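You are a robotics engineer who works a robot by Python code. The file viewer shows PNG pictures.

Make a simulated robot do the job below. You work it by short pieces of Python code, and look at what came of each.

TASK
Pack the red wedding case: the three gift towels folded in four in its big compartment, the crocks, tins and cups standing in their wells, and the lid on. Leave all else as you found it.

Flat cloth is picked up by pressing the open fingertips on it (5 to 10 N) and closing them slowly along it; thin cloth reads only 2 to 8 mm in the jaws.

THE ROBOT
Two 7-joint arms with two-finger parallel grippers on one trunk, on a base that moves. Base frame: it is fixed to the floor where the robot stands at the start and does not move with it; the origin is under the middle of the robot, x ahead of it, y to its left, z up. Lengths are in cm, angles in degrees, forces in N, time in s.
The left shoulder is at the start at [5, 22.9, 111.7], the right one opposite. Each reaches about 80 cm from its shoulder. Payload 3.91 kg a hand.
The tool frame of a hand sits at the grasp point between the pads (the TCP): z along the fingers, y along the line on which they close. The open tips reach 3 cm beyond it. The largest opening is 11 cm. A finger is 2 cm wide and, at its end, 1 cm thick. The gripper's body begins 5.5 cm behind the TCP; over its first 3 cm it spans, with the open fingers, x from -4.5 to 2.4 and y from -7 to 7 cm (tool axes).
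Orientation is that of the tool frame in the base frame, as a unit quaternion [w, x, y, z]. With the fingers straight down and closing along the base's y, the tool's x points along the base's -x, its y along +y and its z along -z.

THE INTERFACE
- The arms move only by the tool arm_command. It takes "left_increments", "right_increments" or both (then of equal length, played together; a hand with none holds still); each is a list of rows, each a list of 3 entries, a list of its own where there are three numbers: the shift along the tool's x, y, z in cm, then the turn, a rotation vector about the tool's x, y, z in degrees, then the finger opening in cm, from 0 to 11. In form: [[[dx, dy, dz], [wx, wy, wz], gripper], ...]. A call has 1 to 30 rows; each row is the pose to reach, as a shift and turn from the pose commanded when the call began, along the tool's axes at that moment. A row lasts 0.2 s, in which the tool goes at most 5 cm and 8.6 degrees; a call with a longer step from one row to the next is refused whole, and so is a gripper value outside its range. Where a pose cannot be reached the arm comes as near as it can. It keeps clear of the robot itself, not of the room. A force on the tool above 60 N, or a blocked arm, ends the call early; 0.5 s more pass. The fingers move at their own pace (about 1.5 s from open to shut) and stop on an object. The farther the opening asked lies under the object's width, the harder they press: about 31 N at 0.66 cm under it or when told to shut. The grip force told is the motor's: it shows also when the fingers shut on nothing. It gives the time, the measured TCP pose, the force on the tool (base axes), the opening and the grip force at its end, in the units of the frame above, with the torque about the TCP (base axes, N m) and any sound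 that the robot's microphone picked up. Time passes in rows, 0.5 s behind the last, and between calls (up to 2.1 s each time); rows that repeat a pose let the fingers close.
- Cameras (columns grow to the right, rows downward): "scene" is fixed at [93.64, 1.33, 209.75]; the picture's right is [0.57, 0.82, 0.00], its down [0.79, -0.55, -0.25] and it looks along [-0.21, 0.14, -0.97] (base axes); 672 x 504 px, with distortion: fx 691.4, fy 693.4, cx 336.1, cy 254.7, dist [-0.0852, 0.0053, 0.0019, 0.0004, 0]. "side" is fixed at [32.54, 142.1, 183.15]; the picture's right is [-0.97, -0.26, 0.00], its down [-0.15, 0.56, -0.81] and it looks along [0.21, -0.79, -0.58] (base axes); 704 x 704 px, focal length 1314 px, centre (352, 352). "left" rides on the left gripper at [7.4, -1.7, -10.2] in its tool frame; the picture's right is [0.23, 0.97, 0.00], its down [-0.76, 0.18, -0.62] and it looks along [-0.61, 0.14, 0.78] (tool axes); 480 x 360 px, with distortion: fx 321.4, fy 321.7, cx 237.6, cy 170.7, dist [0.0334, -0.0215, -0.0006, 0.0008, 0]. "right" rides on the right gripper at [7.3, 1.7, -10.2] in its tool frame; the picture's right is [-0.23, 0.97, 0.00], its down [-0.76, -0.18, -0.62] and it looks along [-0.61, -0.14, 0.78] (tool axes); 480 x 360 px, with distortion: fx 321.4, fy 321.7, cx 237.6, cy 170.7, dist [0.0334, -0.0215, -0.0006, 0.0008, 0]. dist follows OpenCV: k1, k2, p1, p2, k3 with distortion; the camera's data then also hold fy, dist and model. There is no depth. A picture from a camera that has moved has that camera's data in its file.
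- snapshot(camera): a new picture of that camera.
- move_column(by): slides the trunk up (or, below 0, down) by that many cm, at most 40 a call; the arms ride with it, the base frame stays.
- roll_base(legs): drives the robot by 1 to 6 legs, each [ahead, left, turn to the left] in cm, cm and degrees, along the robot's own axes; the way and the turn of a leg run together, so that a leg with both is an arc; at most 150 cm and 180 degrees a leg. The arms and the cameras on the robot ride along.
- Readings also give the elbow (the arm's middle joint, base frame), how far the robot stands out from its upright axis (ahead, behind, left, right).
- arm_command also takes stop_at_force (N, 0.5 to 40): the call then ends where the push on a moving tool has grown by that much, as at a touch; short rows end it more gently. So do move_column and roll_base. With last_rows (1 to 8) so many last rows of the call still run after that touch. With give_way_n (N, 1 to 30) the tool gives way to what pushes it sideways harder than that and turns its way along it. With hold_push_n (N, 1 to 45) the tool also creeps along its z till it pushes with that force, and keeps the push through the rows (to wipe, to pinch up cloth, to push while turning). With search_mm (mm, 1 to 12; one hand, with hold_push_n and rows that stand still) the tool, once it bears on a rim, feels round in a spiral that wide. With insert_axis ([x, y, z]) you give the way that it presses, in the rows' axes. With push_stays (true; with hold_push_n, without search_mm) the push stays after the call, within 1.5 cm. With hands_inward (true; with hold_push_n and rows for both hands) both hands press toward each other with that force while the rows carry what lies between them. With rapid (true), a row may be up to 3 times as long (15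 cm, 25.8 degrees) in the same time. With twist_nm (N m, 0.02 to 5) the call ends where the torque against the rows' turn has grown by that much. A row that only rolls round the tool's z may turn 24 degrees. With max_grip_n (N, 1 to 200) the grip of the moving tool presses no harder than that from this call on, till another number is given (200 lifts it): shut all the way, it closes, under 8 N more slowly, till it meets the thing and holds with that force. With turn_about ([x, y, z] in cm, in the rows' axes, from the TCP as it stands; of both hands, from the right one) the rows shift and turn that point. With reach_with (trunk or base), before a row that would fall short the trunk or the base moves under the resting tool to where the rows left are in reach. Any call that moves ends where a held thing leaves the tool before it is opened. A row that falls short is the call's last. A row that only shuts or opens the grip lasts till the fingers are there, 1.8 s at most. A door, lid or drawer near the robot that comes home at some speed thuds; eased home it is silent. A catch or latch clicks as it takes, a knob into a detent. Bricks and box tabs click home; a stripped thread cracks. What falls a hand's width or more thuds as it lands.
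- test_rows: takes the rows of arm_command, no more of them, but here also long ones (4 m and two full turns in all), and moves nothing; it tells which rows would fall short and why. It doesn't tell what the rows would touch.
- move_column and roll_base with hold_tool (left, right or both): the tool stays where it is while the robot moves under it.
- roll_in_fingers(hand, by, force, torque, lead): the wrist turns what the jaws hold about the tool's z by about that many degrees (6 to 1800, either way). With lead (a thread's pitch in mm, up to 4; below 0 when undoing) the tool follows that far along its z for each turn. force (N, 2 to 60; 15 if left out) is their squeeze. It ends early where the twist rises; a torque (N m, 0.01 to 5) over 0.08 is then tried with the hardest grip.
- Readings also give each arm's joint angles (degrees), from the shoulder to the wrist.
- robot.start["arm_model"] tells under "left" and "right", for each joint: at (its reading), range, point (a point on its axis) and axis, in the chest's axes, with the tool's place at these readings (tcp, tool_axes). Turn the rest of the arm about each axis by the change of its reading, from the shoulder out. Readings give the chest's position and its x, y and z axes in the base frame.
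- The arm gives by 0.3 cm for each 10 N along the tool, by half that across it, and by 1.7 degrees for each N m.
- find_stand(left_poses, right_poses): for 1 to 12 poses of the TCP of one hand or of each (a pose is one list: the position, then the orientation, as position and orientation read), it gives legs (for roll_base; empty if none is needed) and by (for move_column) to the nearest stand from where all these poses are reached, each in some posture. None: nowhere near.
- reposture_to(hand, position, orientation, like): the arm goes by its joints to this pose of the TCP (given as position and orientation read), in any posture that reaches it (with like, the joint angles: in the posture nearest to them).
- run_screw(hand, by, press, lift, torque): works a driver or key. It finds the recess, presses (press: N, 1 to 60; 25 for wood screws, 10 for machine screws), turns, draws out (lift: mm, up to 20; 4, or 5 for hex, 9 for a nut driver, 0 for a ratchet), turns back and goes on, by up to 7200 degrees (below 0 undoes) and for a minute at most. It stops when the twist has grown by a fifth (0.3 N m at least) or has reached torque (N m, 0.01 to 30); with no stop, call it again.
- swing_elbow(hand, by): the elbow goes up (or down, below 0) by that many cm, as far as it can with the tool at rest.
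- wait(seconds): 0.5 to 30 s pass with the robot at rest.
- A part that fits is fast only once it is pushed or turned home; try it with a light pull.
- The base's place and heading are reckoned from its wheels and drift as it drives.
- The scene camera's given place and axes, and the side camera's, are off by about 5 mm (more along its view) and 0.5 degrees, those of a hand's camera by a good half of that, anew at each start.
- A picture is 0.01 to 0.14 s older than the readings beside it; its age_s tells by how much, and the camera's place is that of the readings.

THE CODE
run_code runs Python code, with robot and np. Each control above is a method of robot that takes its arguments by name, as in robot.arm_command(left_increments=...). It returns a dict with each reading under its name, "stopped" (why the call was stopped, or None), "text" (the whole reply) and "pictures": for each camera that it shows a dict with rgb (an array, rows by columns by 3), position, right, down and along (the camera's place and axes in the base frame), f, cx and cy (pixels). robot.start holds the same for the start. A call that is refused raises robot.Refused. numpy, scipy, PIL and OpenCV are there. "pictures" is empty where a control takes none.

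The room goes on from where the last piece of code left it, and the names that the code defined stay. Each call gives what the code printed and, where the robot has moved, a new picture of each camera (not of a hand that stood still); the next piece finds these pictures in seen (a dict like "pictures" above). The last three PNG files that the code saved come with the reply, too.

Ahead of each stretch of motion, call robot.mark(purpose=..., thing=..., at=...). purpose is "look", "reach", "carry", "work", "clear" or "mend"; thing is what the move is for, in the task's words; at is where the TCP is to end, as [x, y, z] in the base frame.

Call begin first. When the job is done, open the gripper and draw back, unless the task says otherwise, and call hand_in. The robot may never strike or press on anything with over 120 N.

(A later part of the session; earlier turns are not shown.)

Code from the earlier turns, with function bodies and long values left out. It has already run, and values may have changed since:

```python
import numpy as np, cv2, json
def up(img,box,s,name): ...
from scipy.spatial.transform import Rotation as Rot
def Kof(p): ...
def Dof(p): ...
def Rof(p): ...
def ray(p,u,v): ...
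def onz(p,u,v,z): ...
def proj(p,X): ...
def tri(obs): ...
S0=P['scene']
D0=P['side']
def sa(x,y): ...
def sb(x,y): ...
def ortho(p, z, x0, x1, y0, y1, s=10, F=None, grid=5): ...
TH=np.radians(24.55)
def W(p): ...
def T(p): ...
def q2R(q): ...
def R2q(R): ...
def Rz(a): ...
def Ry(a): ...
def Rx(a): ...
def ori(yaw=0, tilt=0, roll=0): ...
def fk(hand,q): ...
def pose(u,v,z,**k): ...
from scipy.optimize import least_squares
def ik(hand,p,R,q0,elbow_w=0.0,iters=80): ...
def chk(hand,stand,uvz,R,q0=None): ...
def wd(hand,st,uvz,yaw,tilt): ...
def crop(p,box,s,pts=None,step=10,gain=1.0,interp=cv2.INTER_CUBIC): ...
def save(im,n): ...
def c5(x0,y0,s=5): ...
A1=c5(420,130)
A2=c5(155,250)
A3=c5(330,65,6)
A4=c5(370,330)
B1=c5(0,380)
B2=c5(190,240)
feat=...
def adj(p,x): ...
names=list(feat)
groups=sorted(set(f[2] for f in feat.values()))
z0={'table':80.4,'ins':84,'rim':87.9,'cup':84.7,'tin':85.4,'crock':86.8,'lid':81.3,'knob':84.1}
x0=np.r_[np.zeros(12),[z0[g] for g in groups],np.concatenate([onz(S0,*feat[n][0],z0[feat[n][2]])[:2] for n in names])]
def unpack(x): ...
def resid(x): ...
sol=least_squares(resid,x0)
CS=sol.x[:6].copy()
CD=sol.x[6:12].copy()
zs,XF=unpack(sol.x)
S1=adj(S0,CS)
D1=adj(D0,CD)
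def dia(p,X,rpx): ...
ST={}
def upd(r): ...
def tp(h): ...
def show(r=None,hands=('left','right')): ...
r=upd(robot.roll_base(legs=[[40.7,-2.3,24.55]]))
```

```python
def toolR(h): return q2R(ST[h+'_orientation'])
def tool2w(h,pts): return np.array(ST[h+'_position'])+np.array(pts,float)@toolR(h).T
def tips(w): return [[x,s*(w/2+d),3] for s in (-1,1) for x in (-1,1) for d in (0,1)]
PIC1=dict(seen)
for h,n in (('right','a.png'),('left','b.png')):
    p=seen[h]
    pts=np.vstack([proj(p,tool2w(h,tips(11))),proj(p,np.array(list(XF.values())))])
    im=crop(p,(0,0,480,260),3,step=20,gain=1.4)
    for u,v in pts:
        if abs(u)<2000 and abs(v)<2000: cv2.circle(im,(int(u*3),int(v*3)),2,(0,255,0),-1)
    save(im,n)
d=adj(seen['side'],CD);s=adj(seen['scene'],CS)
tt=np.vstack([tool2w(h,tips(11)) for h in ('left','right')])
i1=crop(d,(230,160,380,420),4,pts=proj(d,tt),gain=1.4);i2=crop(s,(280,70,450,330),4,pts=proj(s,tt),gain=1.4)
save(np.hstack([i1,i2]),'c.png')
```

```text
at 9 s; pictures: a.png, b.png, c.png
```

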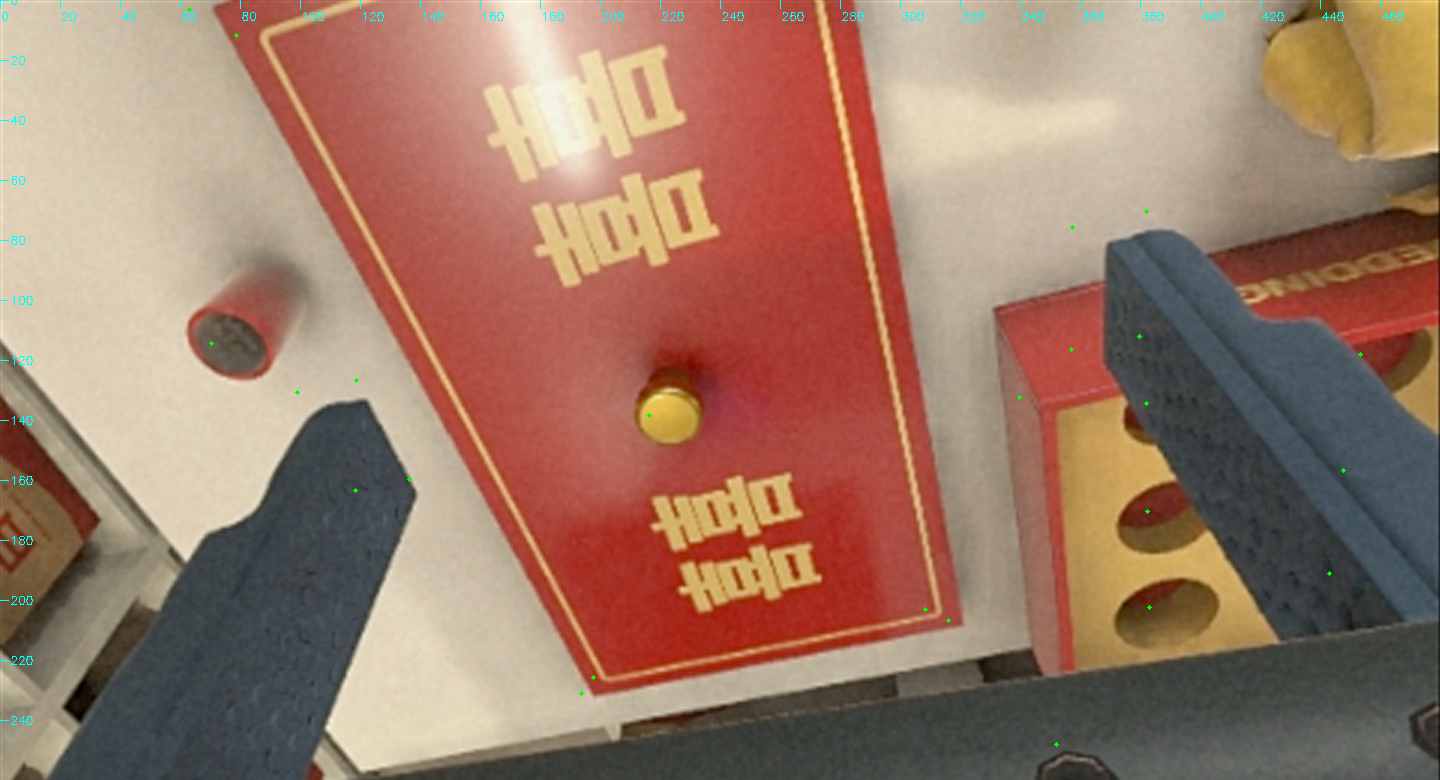

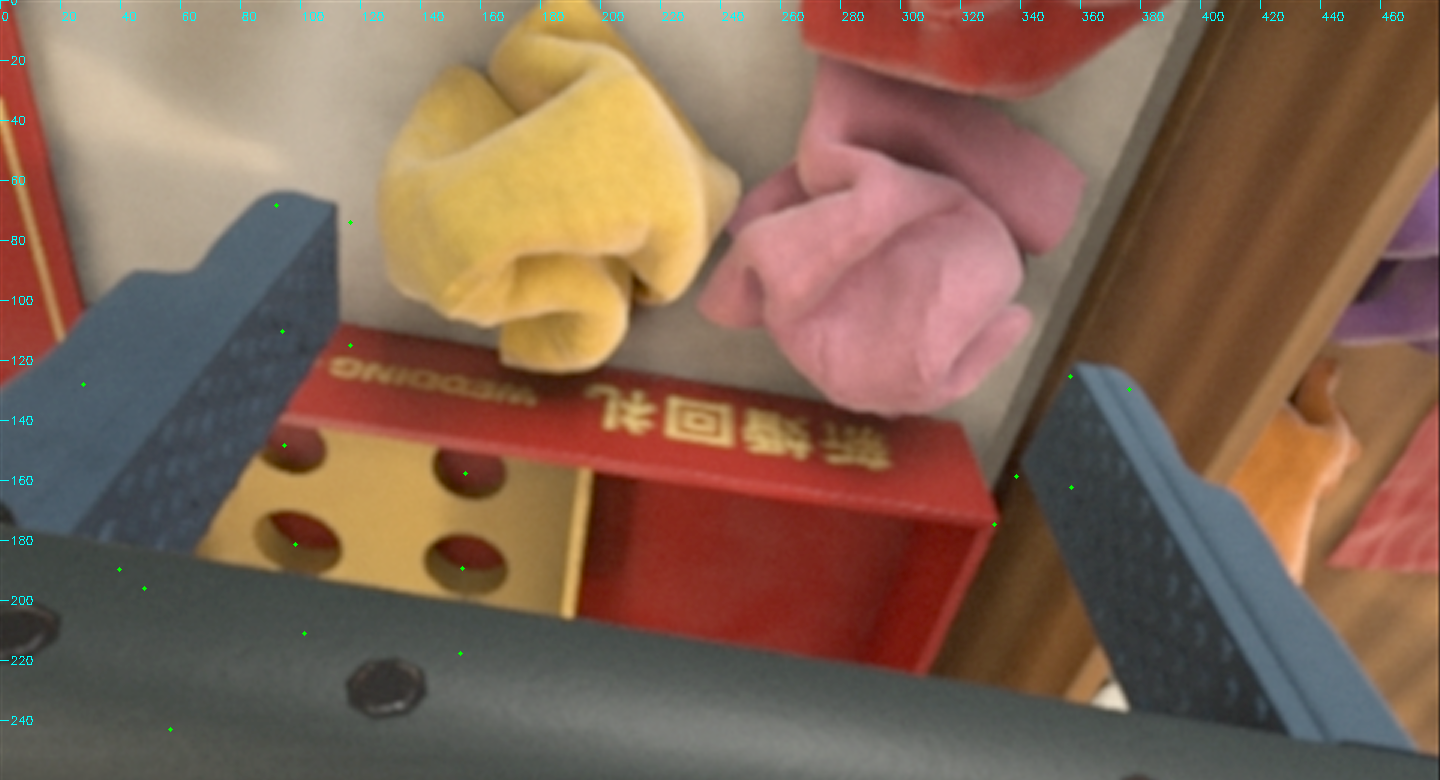

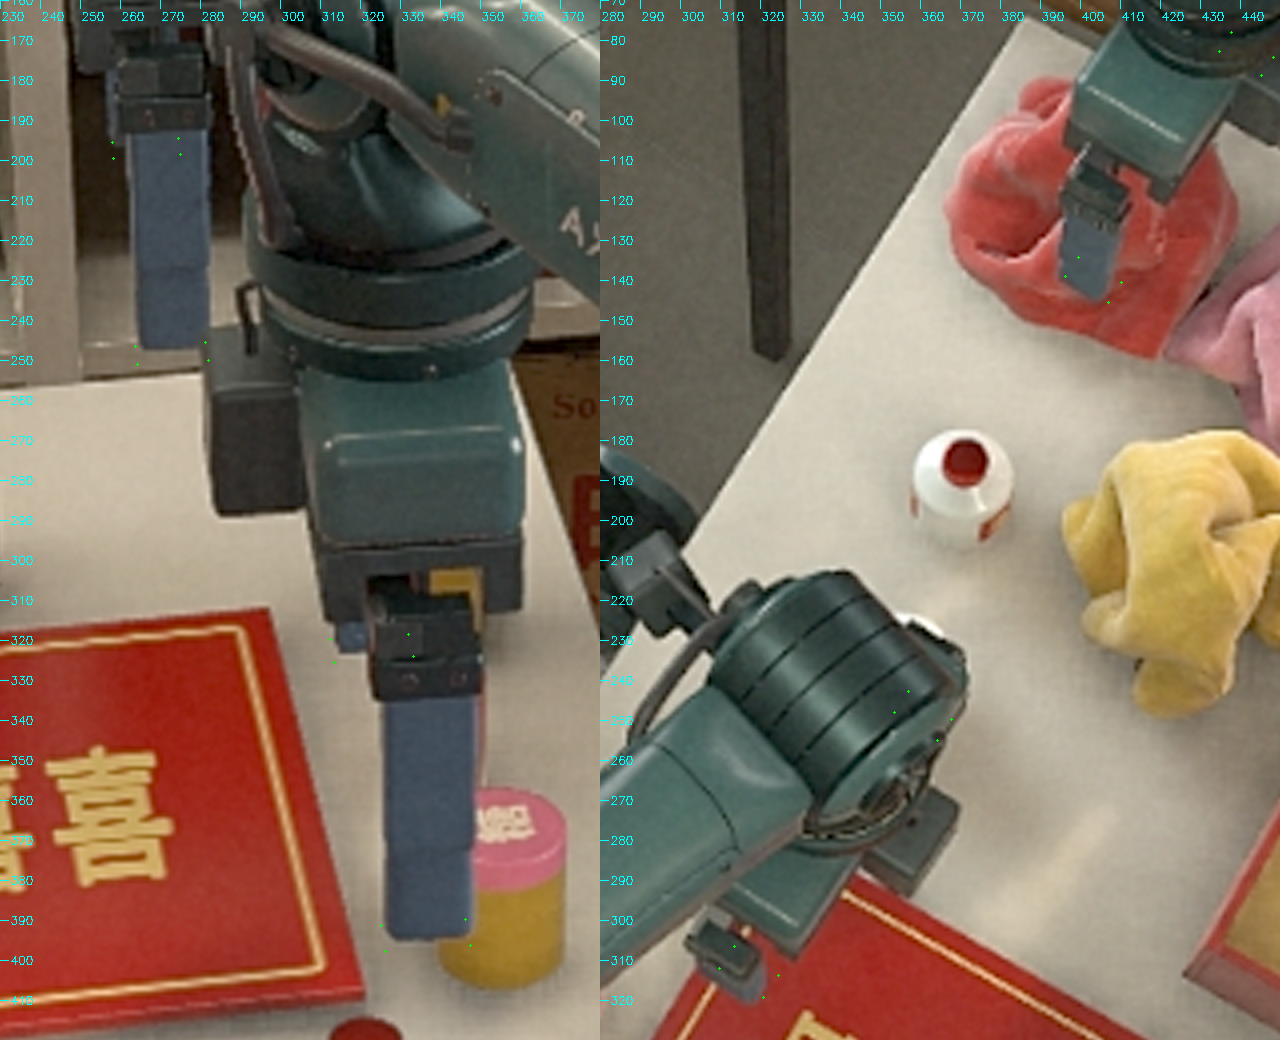

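```python
def adjc(p,x):
    q=dict(p);Rc=Rof(p).T
    R=Rc@Rot.from_rotvec(np.radians(x[3:6])).as_matrix()
    q['position']=np.array(p['position'])+Rc@x[:3];q['right'],q['down'],q['along']=R[:,0],R[:,1],R[:,2]
    return q
tipobs={'right':[([1,-5.5,3],(368,402)),([-1,-5.5,3],(416,493)),([1,5.5,3],(1107,243)),([-1,5.5,3],(1105,358))],
        'left':[([1,-5.5,3],(336,204)),([-1,-5.5,3],(340,325)),([1,5.5,3],(1078,364)),([-1,5.5,3],(1023,460))]}
wobs={'right':[('g_nr',(264,38)),('lid_nr',(212,7)),('g_fr',(603,679)),('lid_fr',(594,696)),('g_fl',(940,612)),('lid_fl',(963,625)),('knob',(670,418)),('cup1',(230,342)),('c_nr',(1042,404)),('l1',(1167,614))],
      'left':[('m1',(297,542)),('m2',(466,564)),('s2',(469,468)),('c_nl',(996,522))]}
CH={}
for h in ('left','right'):
    p=PIC1[h];tcp=np.array(ST[h+'_position'])
    def f(x):
        c=adjc(p,x[:6]);r=[x[:3]/0.3,x[3:6]/0.3,x[6:9]/0.5,x[9:12]/0.5]
        for X,uv in tipobs[h]: r.append((proj(c,tool2w(h,[X]))[0]-np.array(uv)/3)/1.0)
        Re=Rot.from_rotvec(np.radians(x[9:12])).as_matrix()
        for n,uv in wobs[h]: r.append((proj(c,Re.T@(XF[n]-x[6:9]-tcp)+tcp)[0]-np.array(uv)/3)/0.7)
        return np.concatenate(r)
    s=least_squares(f,np.zeros(12));CH[h]=s.x[:6].copy();print(h,'mount',s.x[:6],'true-told',T(s.x[6:9]),T(s.x[9:12]),'res',s.fun[12:].round(1))
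def cam(n,p=None):
    p=seen[n] if p is None else p
    if n=='scene':return adj(p,CS)
    if n=='side':return adj(p,CD)
    return adjc(p,CH[n])
def snap(n):
    return cam(n,robot.snapshot(camera=n)['pictures'][n])
# ---- motion helpers: waypoints in the table frame ----
from scipy.spatial.transform import Slerp
from scipy.interpolate import CubicSpline, PchipInterpolator
CMD={h:[np.array(ST[h+'_position']),toolR(h),11.0] for h in ('left','right')}
def sync(h): CMD[h][0]=np.array(ST[h+'_position']);CMD[h][1]=toolR(h)
def dense(h,wps,smooth=True,start=None):
    p0,R0,g0=CMD[h] if start is None else start
    Ps=[p0];Rs=[R0];Gs=[g0]
    for w in wps:
        Ps.append(Ps[-1] if w[0] is None else W(w[0]));Rs.append(Rs[-1] if len(w)<2 or w[1] is None else w[1]);Gs.append(Gs[-1] if len(w)<3 or w[2] is None else w[2])
    Ps=np.array(Ps)
    c=[max(np.linalg.norm(Ps[i+1]-Ps[i]),0.5*np.degrees(np.linalg.norm(Rot.from_matrix(Rs[i+1]@Rs[i].T).as_rotvec())),1e-3) for i in range(len(wps))]
    return Ps,Rs,Gs,np.array(c)
def mkrows(L=None,R=None,step=3.5,n=None,ease=True,smooth=True,hold=0):
    hs={h:dense(h,w) for h,w in (('left',L),('right',R)) if w}
    if len(hs)==2 and len(L)==len(R):
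        c=np.maximum(hs['left'][3],hs['right'][3]);hs={h:(*v[:3],c) for h,v in hs.items()}
    tot=max(v[3].sum() for v in hs.values())
    N=n or max(1,int(np.ceil(tot/step))+(1 if ease and tot>step else 0))
    while True:
        s=np.arange(1,N+1)/N
        if ease and N>3:
            wv=np.ones(N);wv[0]=wv[-1]=0.45
            if N>7:wv[1]=wv[-2]=0.85
            s=np.cumsum(wv)/wv.sum()
        out={};ok=True
        for h,(Ps,Rs,Gs,c) in hs.items():
            k=np.r_[0,np.cumsum(c)]/c.sum();k[-1]=1;s=np.clip(s,0,1)
            Pp=W(PchipInterpolator(k,T(Ps))(s)) if smooth and len(k)>2 else np.stack([np.interp(s,k,Ps[:,i]) for i in range(3)],1)
            Rr=Slerp(k,Rot.from_matrix(np.array(Rs)))(s).as_matrix();G=np.interp(s,k,Gs)
            dP=np.linalg.norm(np.diff(np.vstack([Ps[0],Pp]),axis=0),axis=1).max()
            RR=Rot.from_matrix(np.concatenate([[Rs[0]],Rr]));dR=np.degrees((RR[1:]*RR[:-1].inv()).magnitude()).max()
            if dP>4.9 or dR>8.4: ok=False
            out[h]=[(Pp[i],Rr[i],float(G[i])) for i in range(N)];out[h]+=[out[h][-1]]*hold
        if ok:return out
        N+=1
def rel(h,seq):
    p0,R0,_=CMD[h]
    return [[[float(a) for a in R0.T@(p-p0)],[float(a) for a in np.degrees(Rot.from_matrix(R0.T@R).as_rotvec())],float(np.clip(g,0,11))] for p,R,g in seq]
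def test(L=None,R=None,**k):
    o=mkrows(L,R,**k);N=len(next(iter(o.values())))
    idx=np.unique(np.linspace(0,N-1,min(N,30)).round().astype(int))
    r=robot.test_rows(**{h+'_increments':rel(h,[s[i] for i in idx]) for h,s in o.items()});print('test',N,'rows:',r['text']);return r
def run(o,verbose=True,**kw):
    N=len(next(iter(o.values())));nc=int(np.ceil(N/30));b=np.linspace(0,N,nc+1).round().astype(int)
    for i in range(nc):
        r=upd(robot.arm_command(**{h+'_increments':rel(h,s[b[i]:b[i+1]]) for h,s in o.items()},**kw))
        for h,s in o.items():
            p,R_,g=s[b[i+1]-1];CMD[h]=[p,R_,g]
            err=np.linalg.norm(p-ST[h+'_position'])
            if r['stopped'] or 'hold_push_n' in kw or 'give_way_n' in kw: sync(h)
            elif err>0.5: print('  off',h,round(err,2))
        if r['stopped']:break
    if verbose:
        show(r,tuple(o));ex=[l for l in r['text'].split('\n') if not any(l.startswith(k) for k in ('time_s','left_','right_','trunk travel','robot x','stands out','chest ','stops so far'))]
        if ex:print('  |',' | '.join(ex))
    return r
def go(L=None,R=None,step=3.5,n=None,ease=True,smooth=True,hold=0,**kw):
    return run(mkrows(L,R,step,n,ease,smooth,hold),**kw)
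def grip(h,w,rows=1,**kw):
    return run({h:[(CMD[h][0],CMD[h][1],w)]*rows},**kw)
def mark(purpose,thing,at): robot.mark(purpose=purpose,thing=thing,at=[float(a) for a in W(at)])
def tip2tcp(tip,R): return np.array(tip,float)-3*T(R[:,2])
def stand():
    c=T(ST['chest position']);a=ST['chest axes'][0]
    return (c[0],c[1],np.degrees(np.arctan2(a[1],a[0])-TH),c[2])
print(stand())
for zc in (112,115):
    st=(*stand()[:3],zc);print(zc)
    for hand,tip,yaw,tilt in [('left',(71.5,-4.8,83.5),-15,30),('left',(107.5,-4.26,84.6),-12,30),('left',(107.5,-4.26,92),-12,30),('left',(69.4,4.6,83.5),20,30),('left',(107.5,4.16,84.6),-5,30),('left',(65.4,-16.6,83),-30,20),('left',(101,4.14,85),-5,20),('left',(65.9,-26.2,82.6),-40,20),('left',(94.8,4.14,85),-5,20),('right',(65,-35.2,83),50,30),('right',(101,-4.26,85),22,30),('right',(101,-4.26,92),22,30),('right',(80.9,-40.8,82.6),0,20),('right',(94.8,-4.26,85),20,20)]:
        R_=ori(yaw,tilt);q,ep,er,el,wr=chk(hand,st,tip2tcp(tip,R_),R_);print('  ',hand,tip,q.round(0),round(ep,1),round(er,1),el.round(0))
```

```text
left mount [ 0.05  0.16  0.35 -0.14 -0.06  0.04] true-told [-0.28 -0.13  0.24] [-0.1   0.02  0.07] res [ 0.7 -1.2 -0.   1.2 -0.3 -1.1 -0.5  1.4  0.3 -0.6 -0.4  0.2 -0.4  0.7  0.4 -0.3]
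right mount [-0.3  -0.3   0.42 -0.03 -0.06  0.05] true-told [-0.24 -0.41  0.3 ] [-0.3   0.02  0.37] res [-0.5 -1.9  1.4  1.2 -0.2 -1.3 -0.6  2.  -1.4 -1.5  0.7  0.6  1.4  0.  -0.3 -0.3 -0.1  1.  -0.1  0.1 -0.5  0.1  0.7  0.8  0.1 -0.4 -0.5 -0.1]
(np.float64(34.12508400244883), np.float64(-10.541496185352965), np.float64(-2.8028539097765353), np.float64(121.65))
112
   left (71.5, -4.8, 83.5) [  79.   36. -102.  136.   40.  -85.   93.] 0.0 0.1 [ 67.  27. 107.]
   left (107.5, -4.26, 84.6) [ 75.   7. -69.  39.  55. -62.  23.] 0.0 0.0 [ 70.  13. 105.]
   left (107.5, -4.26, 92) [ 81.   8. -68.  43.  57. -69.  24.] 0.0 0.0 [ 71.  13. 108.]
   left (69.4, 4.6, 83.5) [  91.   37. -116.  141.   48.  -93.  131.] 0.3 0.7 [ 67.  28. 112.]
   left (107.5, 4.16, 84.6) [ 73.  18. -69.  48.  54. -64.  28.] 0.0 0.0 [ 70.  18. 104.]
   left (65.4, -16.6, 83) [  84.   10. -103.  124.   57.  -82.   91.] 0.0 0.0 [ 71.  14. 108.]
   left (101, 4.14, 85) [ 75.  25. -74.  63.  63. -75.  35.] 0.0 0.0 [ 69.  22. 105.]
   left (65.9, -26.2, 82.6) [ 77.  -3. -97. 106.  57. -82.  75.] 0.0 0.0 [ 70.   7. 105.]
   left (94.8, 4.14, 85) [ 76.  35. -80.  84.  64. -77.  48.] 0.0 0.0 [ 67.  27. 106.]
   right (65, -35.2, 83) [ 102.   85. -130.  142. -121.   44. -166.] 1.1 3.5 [ 41. -65. 112.]
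   right (101, -4.26, 85) [  86.  -10. -105.   38.  -96.   51. -150.] 0.1 0.3 [ 68. -28. 110.]
   right (101, -4.26, 92) [  94.   -8. -102.   42.  -93.   57. -151.] 0.1 0.2 [ 69. -29. 113.]
   right (80.9, -40.8, 82.6) [  85.   63. -101.  113. -114.   64. -127.] 0.0 0.0 [ 52. -61. 110.]
   right (94.8, -4.26, 85) [  88.   -7. -101.   51.  -97.   64. -142.] 0.0 0.0 [ 69. -30. 111.]
115
   left (71.5, -4.8, 83.5) [  71.   36. -101.  133.   33.  -85.   90.] 0.0 0.0 [ 66.  28. 106.]
   left (107.5, -4.26, 84.6) [ 73.   5. -70.  35.  54. -58.  22.] 0.0 0.0 [ 70.  12. 106.]
   left (107.5, -4.26, 92) [ 79.   8. -69.  42.  56. -67.  24.] 0.0 0.0 [ 71.  13. 110.]
   left (69.4, 4.6, 83.5) [  83.   38. -116.  138.   40.  -94.  130.] 0.1 0.2 [ 66.  29. 111.]
   left (107.5, 4.16, 84.6) [ 71.  17. -69.  45.  53. -60.  27.] 0.0 0.0 [ 69.  18. 106.]
   left (65.4, -16.6, 83) [  77.   11. -103.  122.   51.  -83.   89.] 0.0 0.0 [ 70.  15. 108.]
   left (101, 4.14, 85) [ 71.  24. -72.  61.  59. -74.  34.] 0.0 0.0 [ 68.  21. 106.]
   left (65.9, -26.2, 82.6) [ 71.  -3. -97. 104.  51. -82.  72.] 0.0 0.0 [ 69.   7. 105.]
   left (94.8, 4.14, 85) [ 71.  34. -77.  82.  60. -75.  47.] 0.0 0.0 [ 66.  26. 107.]
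   right (65, -35.2, 83) [  96.   84. -131.  139. -128.   39. -164.] 0.8 2.9 [ 41. -65. 114.]
   right (101, -4.26, 85) [  83.  -11. -105.   35.  -97.   49. -151.] 0.1 0.4 [ 68. -27. 111.]
   right (101, -4.26, 92) [  91.   -9. -103.   41.  -94.   55. -150.] 0.1 0.2 [ 69. -28. 115.]
   right (80.9, -40.8, 82.6) [  81.   62. -102.  111. -118.   61. -125.] 0.0 0.0 [ 53. -61. 112.]
   right (94.8, -4.26, 85) [  85.   -7. -102.   49.  -99.   62. -142.] 0.0 0.1 [ 69. -29. 112.]
at 9 s; pictures: none, as the robot has not moved
```

```python
# joint fit with shared fingertip geometry
def fj(x):
    hw,tz,gp=x[24:27];r=[[(hw-1)/0.1,(tz-3)/0.2,gp/0.08]]
    for j,h in enumerate(('left','right')):
        y=x[12*j:12*j+12];p=PIC1[h];tcp=np.array(ST[h+'_position']);c=adjc(p,y[:6])
        r+=[y[:3]/0.25,y[3:6]/0.3,y[6:9]/0.4,y[9:12]/0.4]
        for X,uv in tipobs[h]: r.append((proj(c,tool2w(h,[[X[0]*hw,X[1]+np.sign(X[1])*gp,tz]]))[0]-np.array(uv)/3)/0.7)
        Re=Rot.from_rotvec(np.radians(y[9:12])).as_matrix()
        for n,uv in wobs[h]: r.append((proj(c,Re.T@(XF[n]-y[6:9]-tcp)+tcp)[0]-np.array(uv)/3)/0.7)
    return np.concatenate(r)
s=least_squares(fj,np.r_[np.zeros(24),1,3,0]);print(s.x[:12],s.x[12:24],s.x[24:],np.sqrt(np.mean(s.fun**2)))
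CH={'left':s.x[:6].copy(),'right':s.x[12:18].copy()};HW,TZ,GP=s.x[24:27]
IT={n:T(XF[n]) for n in XF}
def grasp_tcp(c,ztip,yaw,tilt,back=0.4):
    R_=ori(yaw,tilt);d=np.array([np.cos(np.radians(yaw)),np.sin(np.radians(yaw)),0])
    return tip2tcp(np.array([c[0],c[1],ztip])+back*d,R_),R_
g1,Rg=grasp_tcp(IT['crock1'],83.3,-15,30)
mark('reach','crock',g1)
r=upd(robot.move_column(by=-7.0));sync('left');sync('right');show(r)
Lw=[(g1+[0,0,5.5],Rg,7.2)];Rw=[((80,-46,100),ori(0,10),7)]
test(Lw,Rw)
```

```text
[ 0.03  0.27  0.09 -0.11 -0.02  0.07 -0.11 -0.2   0.02 -0.13 -0.01  0.08] [-0.27 -0.18  0.16  0.03 -0.12  0.06  0.05 -0.44  0.05 -0.26 -0.12  0.4 ] [0.94 2.89 0.09] 0.595428515666415
left T [ 73.09  12.4  104.15] F [ 0.31 -0.03 -0.4 ] w 11.0 gf 0.1 q [106.  62. -91. 120. 103. -97.  59.] elb [ 57.  38. 119.]
right T [ 75.38 -18.08 102.24] F [ 0.28 -0.35 -0.2 ] w 11.0 gf 0.0 q [ 113.   24. -105.  103.  -71.   81. -105.] elb [ 65. -46. 125.]
t 10.2 chest [ 34.11 -10.56 114.61] base [35.18, 4.64, 21.5]
test 10 rows: every row is in reach
at 10 s; pictures: scene, right, left, side
```

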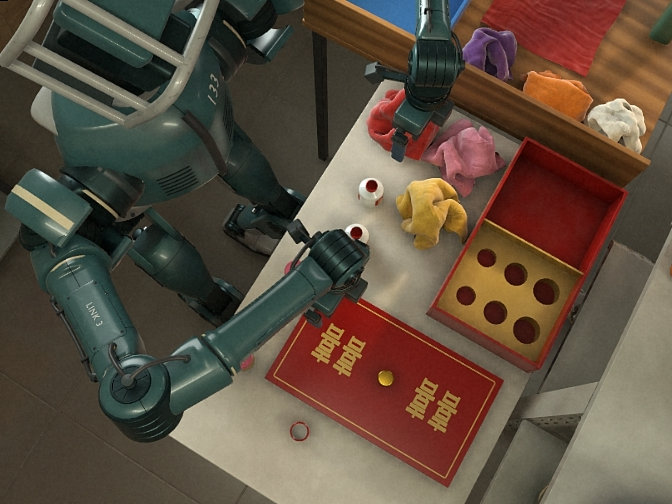

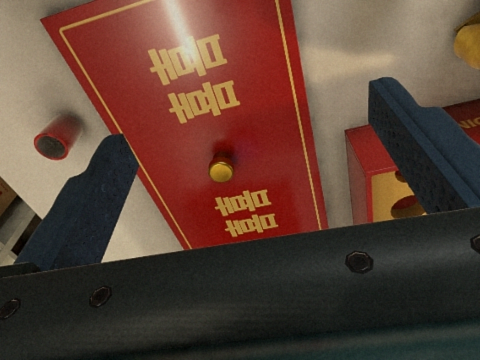

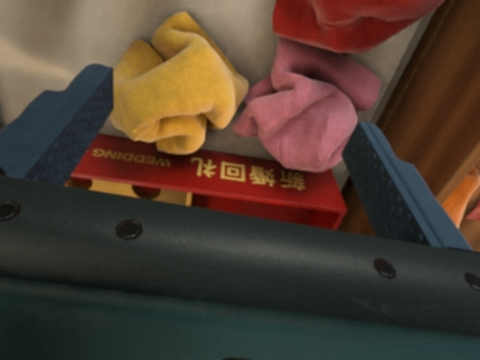

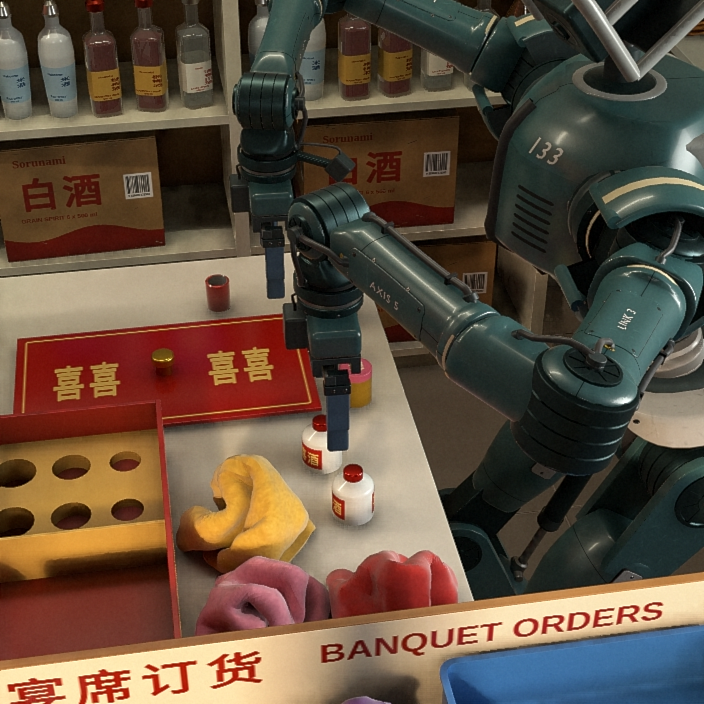

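```python
go(Lw,Rw,step=3.5)
def circ(c,r,n=72,a0=0,a1=360):
    a=np.radians(np.linspace(a0,a1,n,endpoint=False));return np.array(c,float)+r*np.stack([np.cos(a),np.sin(a),0*a],1)
def drawpts(im,p,ptsT,box,s,col=(0,255,0)):
    X=W(ptsT);ok=((X-p['position'])@p['along'])>1
    for u,v in proj(p,X[ok]):
        if abs(u)<3000 and abs(v)<3000: cv2.circle(im,(int(round((u-box[0])*s)),int(round((v-box[1])*s))),1,col,-1)
def view(p,ptsT=None,box=None,s=3,gain=1.3,step=20):
    if box is None: box=(0,0,p['rgb'].shape[1],min(p['rgb'].shape[0],260 if p['rgb'].shape[0]==360 else 9999))
    im=crop(p,box,s,step=step,gain=gain)
    if ptsT is not None: drawpts(im,p,np.atleast_2d(ptsT),box,s)
    return im
def around(p,cT,rad,px=900):
    u,v=proj(p,W(cT))[0];d=(W(cT)-p['position'])@p['along'];r=rad*p['f']/d
    return (int(u-r),int(v-r),int(u-r)+int(2*r),int(v-r)+int(2*r)),px/int(2*r)
def crockm(c): return np.vstack([circ([c[0],c[1],c[2]+6.45],1.1,24),circ([c[0],c[1],c[2]+4.2],2.39,40),circ([c[0],c[1],c[2]+0.1],2.39,40)])
p=snap('left');save(view(p,crockm([*IT['crock1'][:2],80.04])),'a.png')
```

```text
left T [70.42 -4.55 91.27] F [ 0.48  0.33 -0.5 ] w 7.15 gf 0.0 q [  87.   35. -104.  137.   46.  -83.   96.] elb [ 68.  27. 113.]
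right T [ 80.04 -46.01  99.88] F [-0.67 -0.02 -0.3 ] w 6.95 gf 0.1 q [ 112.   64. -111.  104.  -87.   79. -144.] elb [ 51. -61. 120.]
t 13.0 chest [ 34.11 -10.56 114.76] base [35.18, 4.64, 21.5]
  | left joints allow a turn about the tool's z of: [310.0, -130.0] | right joints allow a turn about the tool's z of: [310.0, -20.0]
at 13 s; pictures: scene, right, left, side, a.png
```

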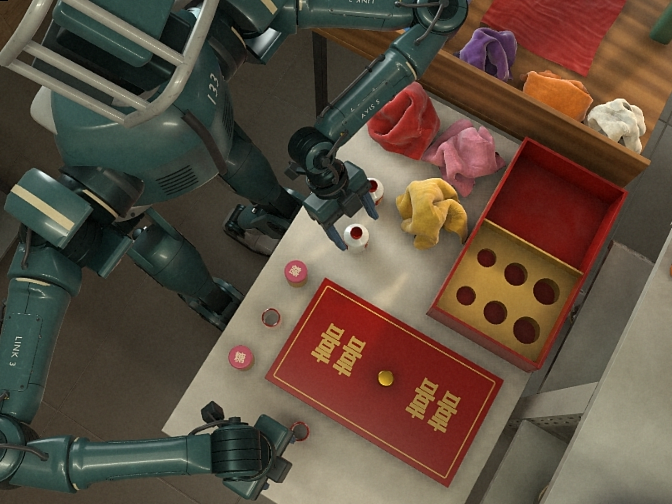

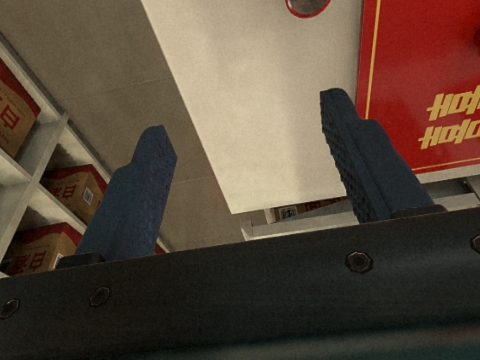

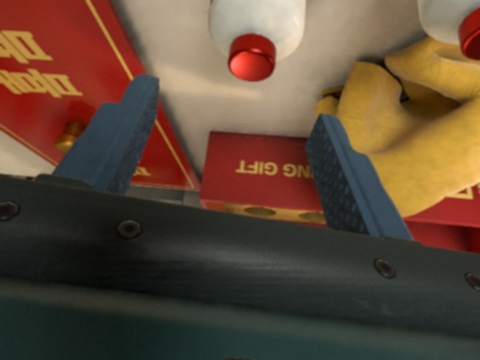

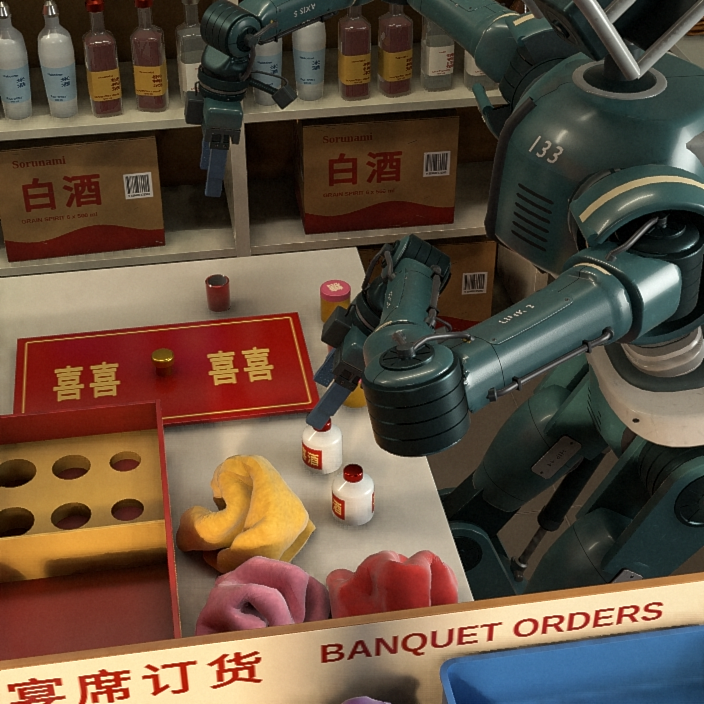

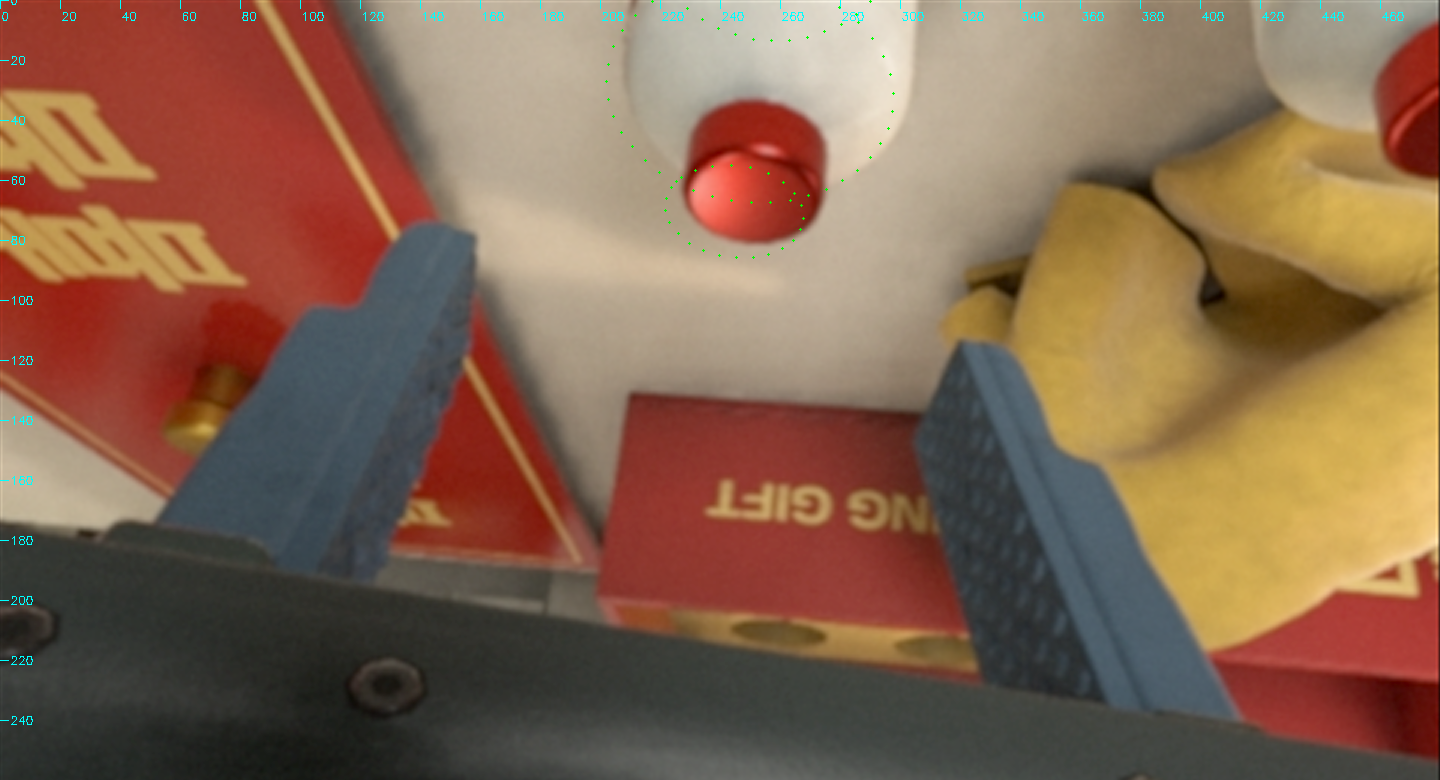

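```python
def oz(p,u,v,z): return T(onz(p,u,v,z))
c=oz(p,754/3,196/3,86.5);print(c,IT['crock1'])
g1,Rg=grasp_tcp(c,83.3,-15,30)
mark('reach','crock',g1)
go([(g1,Rg,6.6)],step=2.0)
grip('left',0,max_grip_n=14)
p=snap('left');save(view(p,crockm([*c[:2],80.04])),'a.png')
```

```text
[71.05 -4.48 86.5 ] [71.51 -4.81 86.51]
left T [69.93 -4.23 85.8 ] F [ 0.7   0.34 -0.6 ] w 6.56 gf 0.1 q [  81.   34. -111.  134.   36.  -80.   98.] elb [ 67.  27. 110.]
t 14.4 chest [ 34.1  -10.53 114.72] base [35.18, 4.64, 21.5]
  | left joints allow a turn about the tool's z of: [310.0, -150.0]
left T [69.94 -4.23 85.82] F [ 0.62  0.16 -0.7 ] w 4.62 gf 12.3 q [  81.   34. -111.  134.   36.  -80.   98.] elb [ 67.  27. 110.]
t 16.0 chest [ 34.1  -10.53 114.72] base [35.18, 4.64, 21.5]
  | left joints allow a turn about the tool's z of: [310.0, -150.0]
at 16 s; pictures: scene, left, side, a.png
```

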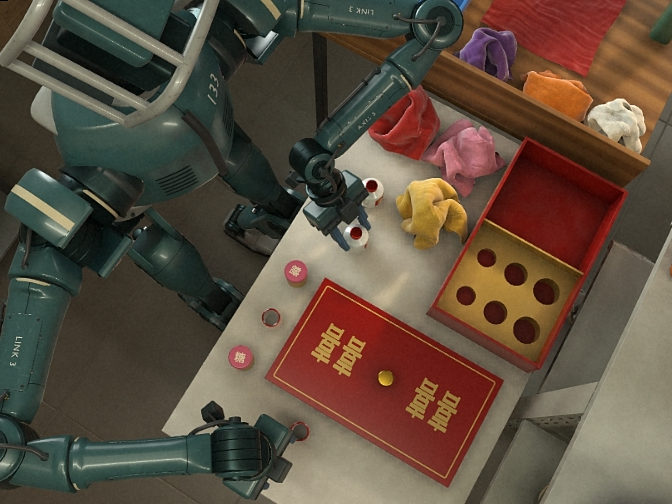

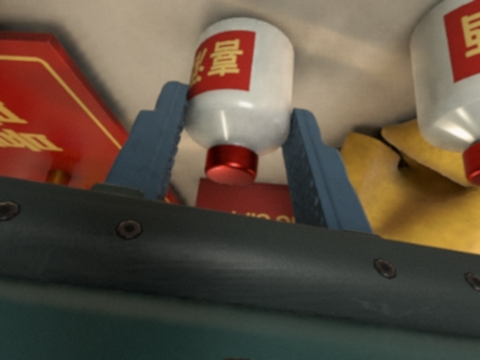

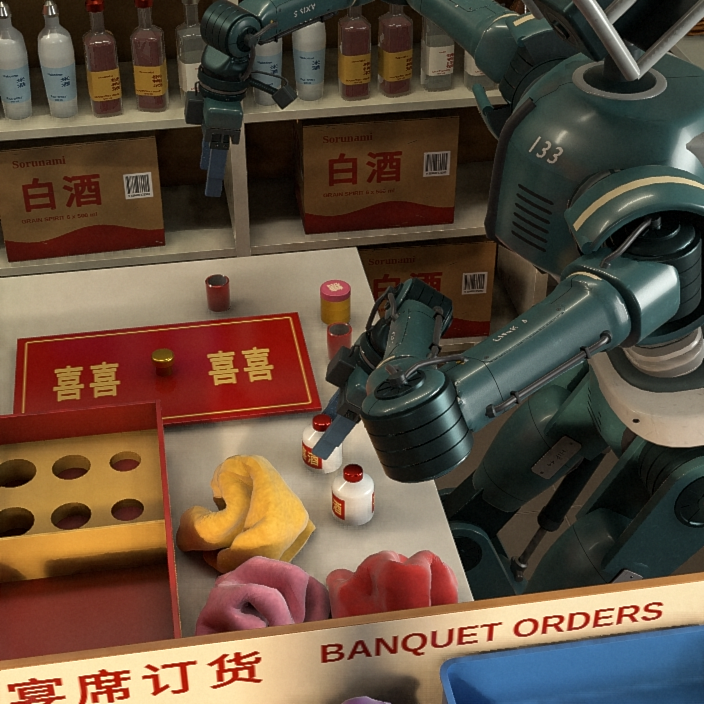

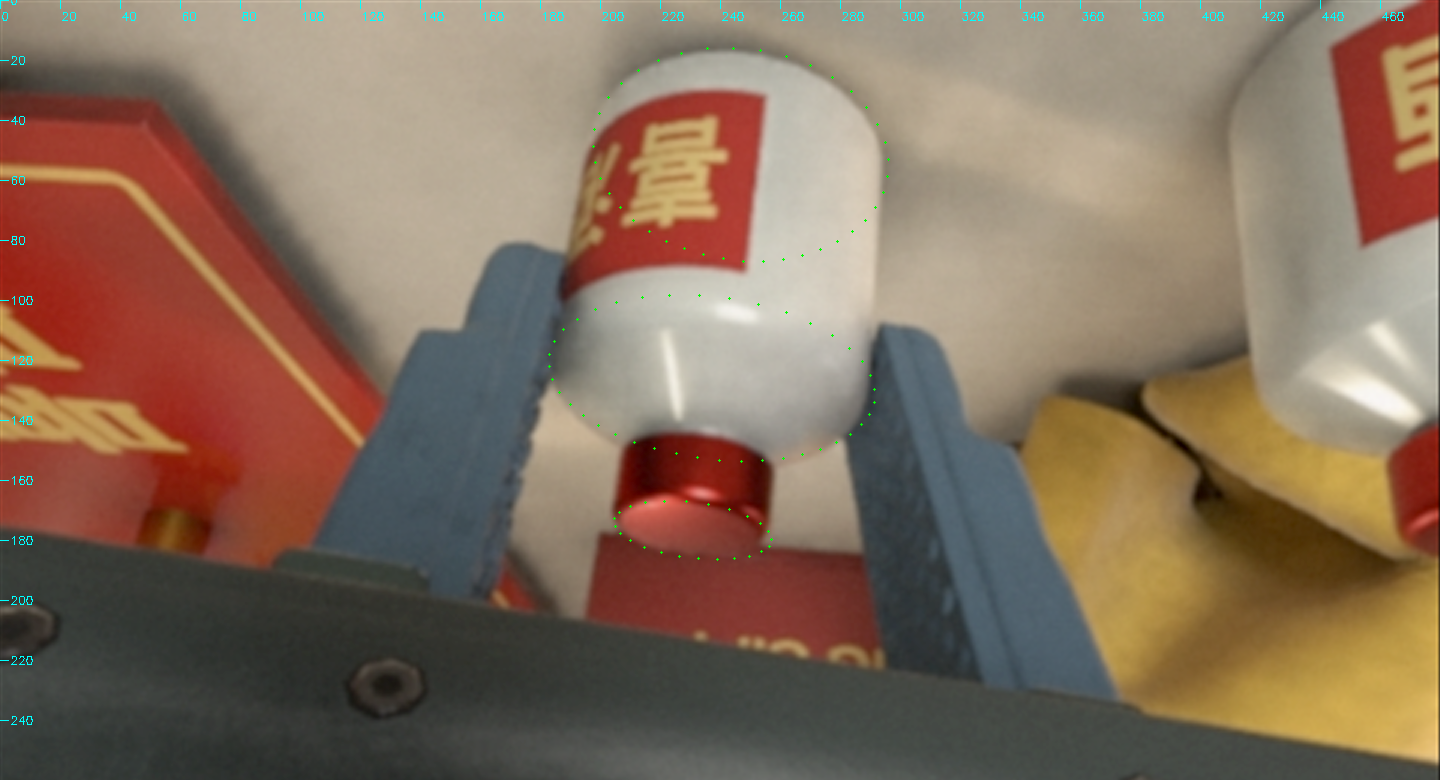

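```python
HELD={}
def hold(h,bottomT): HELD[h]=(CMD[h][1].T@(W(bottomT)-CMD[h][0]))
def tcp_for(h,bottomT,R_): return np.array(bottomT,float)-T(R_@HELD[h])
hold('left',[c[0],c[1],80.04])
Rp=ori(-12,30);off=np.array([-0.3,0.2,0])
wl=IT['l1']
Lw=[(tcp_for('left',[c[0]+0.5,c[1],84.5],Rg),Rg),(tcp_for('left',[80,-4.4,90],Rg),Rg),(tcp_for('left',[95,-4.2,90.3],Rp),Rp),(tcp_for('left',wl+off+[-1.0,0,4.5],Rp),Rp),(tcp_for('left',wl+off+[0,0,0.9],Rp),Rp)]
test(Lw)
```

```text
test 14 rows: every row is in reach
at 16 s; pictures: scene, side
```

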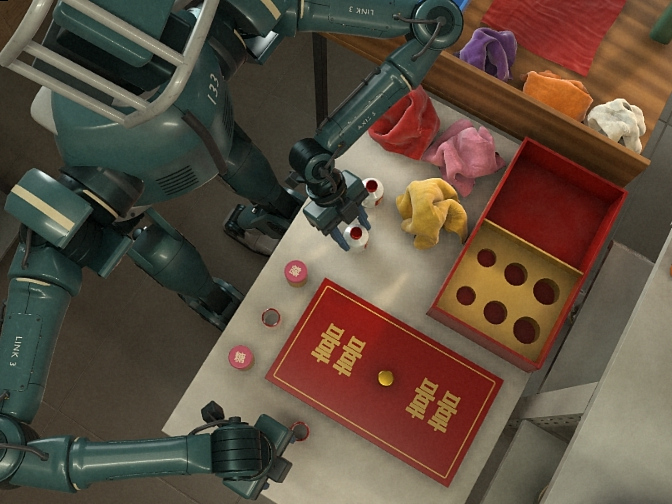

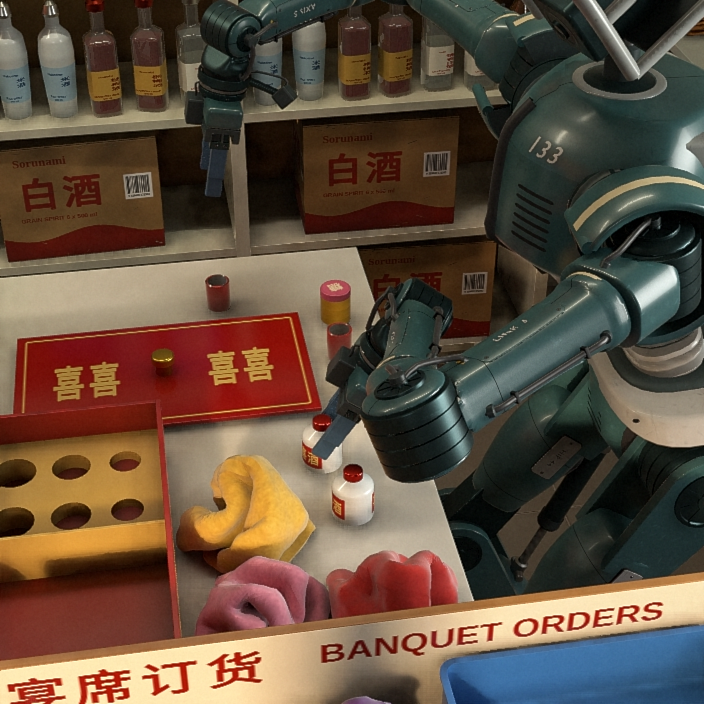

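```python
mark('carry','crock',tcp_for('left',wl+off+[0,0,-2.8],Rp))
go(Lw,step=3.5)
def heldb(h): return T(np.array(ST[h+'_position'])+toolR(h)@HELD[h])
WR={'s':1.81,'m':2.22,'l':2.53}
def wellm(): return np.vstack([circ(IT[n],WR[n[0]],48) for n in ('s1','s2','m1','m2','l1','l2')])
def review(h,model,wn):
    b=heldb(h);print('held bottom (told)',b,'well',IT[wn])
    p=snap(h);im=view(p,model(b),box=(60,0,420,220),s=3.5);drawpts(im,p,wellm(),(60,0),3.5,(0,255,255));save(im,'a.png')
    ims=[]
    for n in ('scene','side'):
        p=snap(n);box,s=around(p,IT[wn]+[0,0,3],7,700);im=view(p,model(b),box,s,step=10);drawpts(im,p,wellm(),box,s,(0,255,255));ims.append(im[:690,:690]);print(n,box,s)
    save(np.hstack(ims),'b.png')
review('left',crockm,'l1')
```

```text
left T [106.12  -3.73  90.49] F [ 0.52  0.42 -2.  ] w 4.62 gf 11.2 q [ 84.   9. -94.  40.  76. -55.  28.] elb [ 71.  13. 111.]
t 19.3 chest [ 34.13 -10.51 114.44] base [35.18, 4.64, 21.5]
  | left joints allow a turn about the tool's z of: [200.0, -150.0]
held bottom (told) [107.21  -3.97  84.63] well [107.53  -4.26  83.9 ]
scene (491, 288, 569, 366) 8.974358974358974
side (-51, 391, 71, 513) 5.737704918032787
at 19 s; pictures: scene, left, side, a.png, b.png
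```

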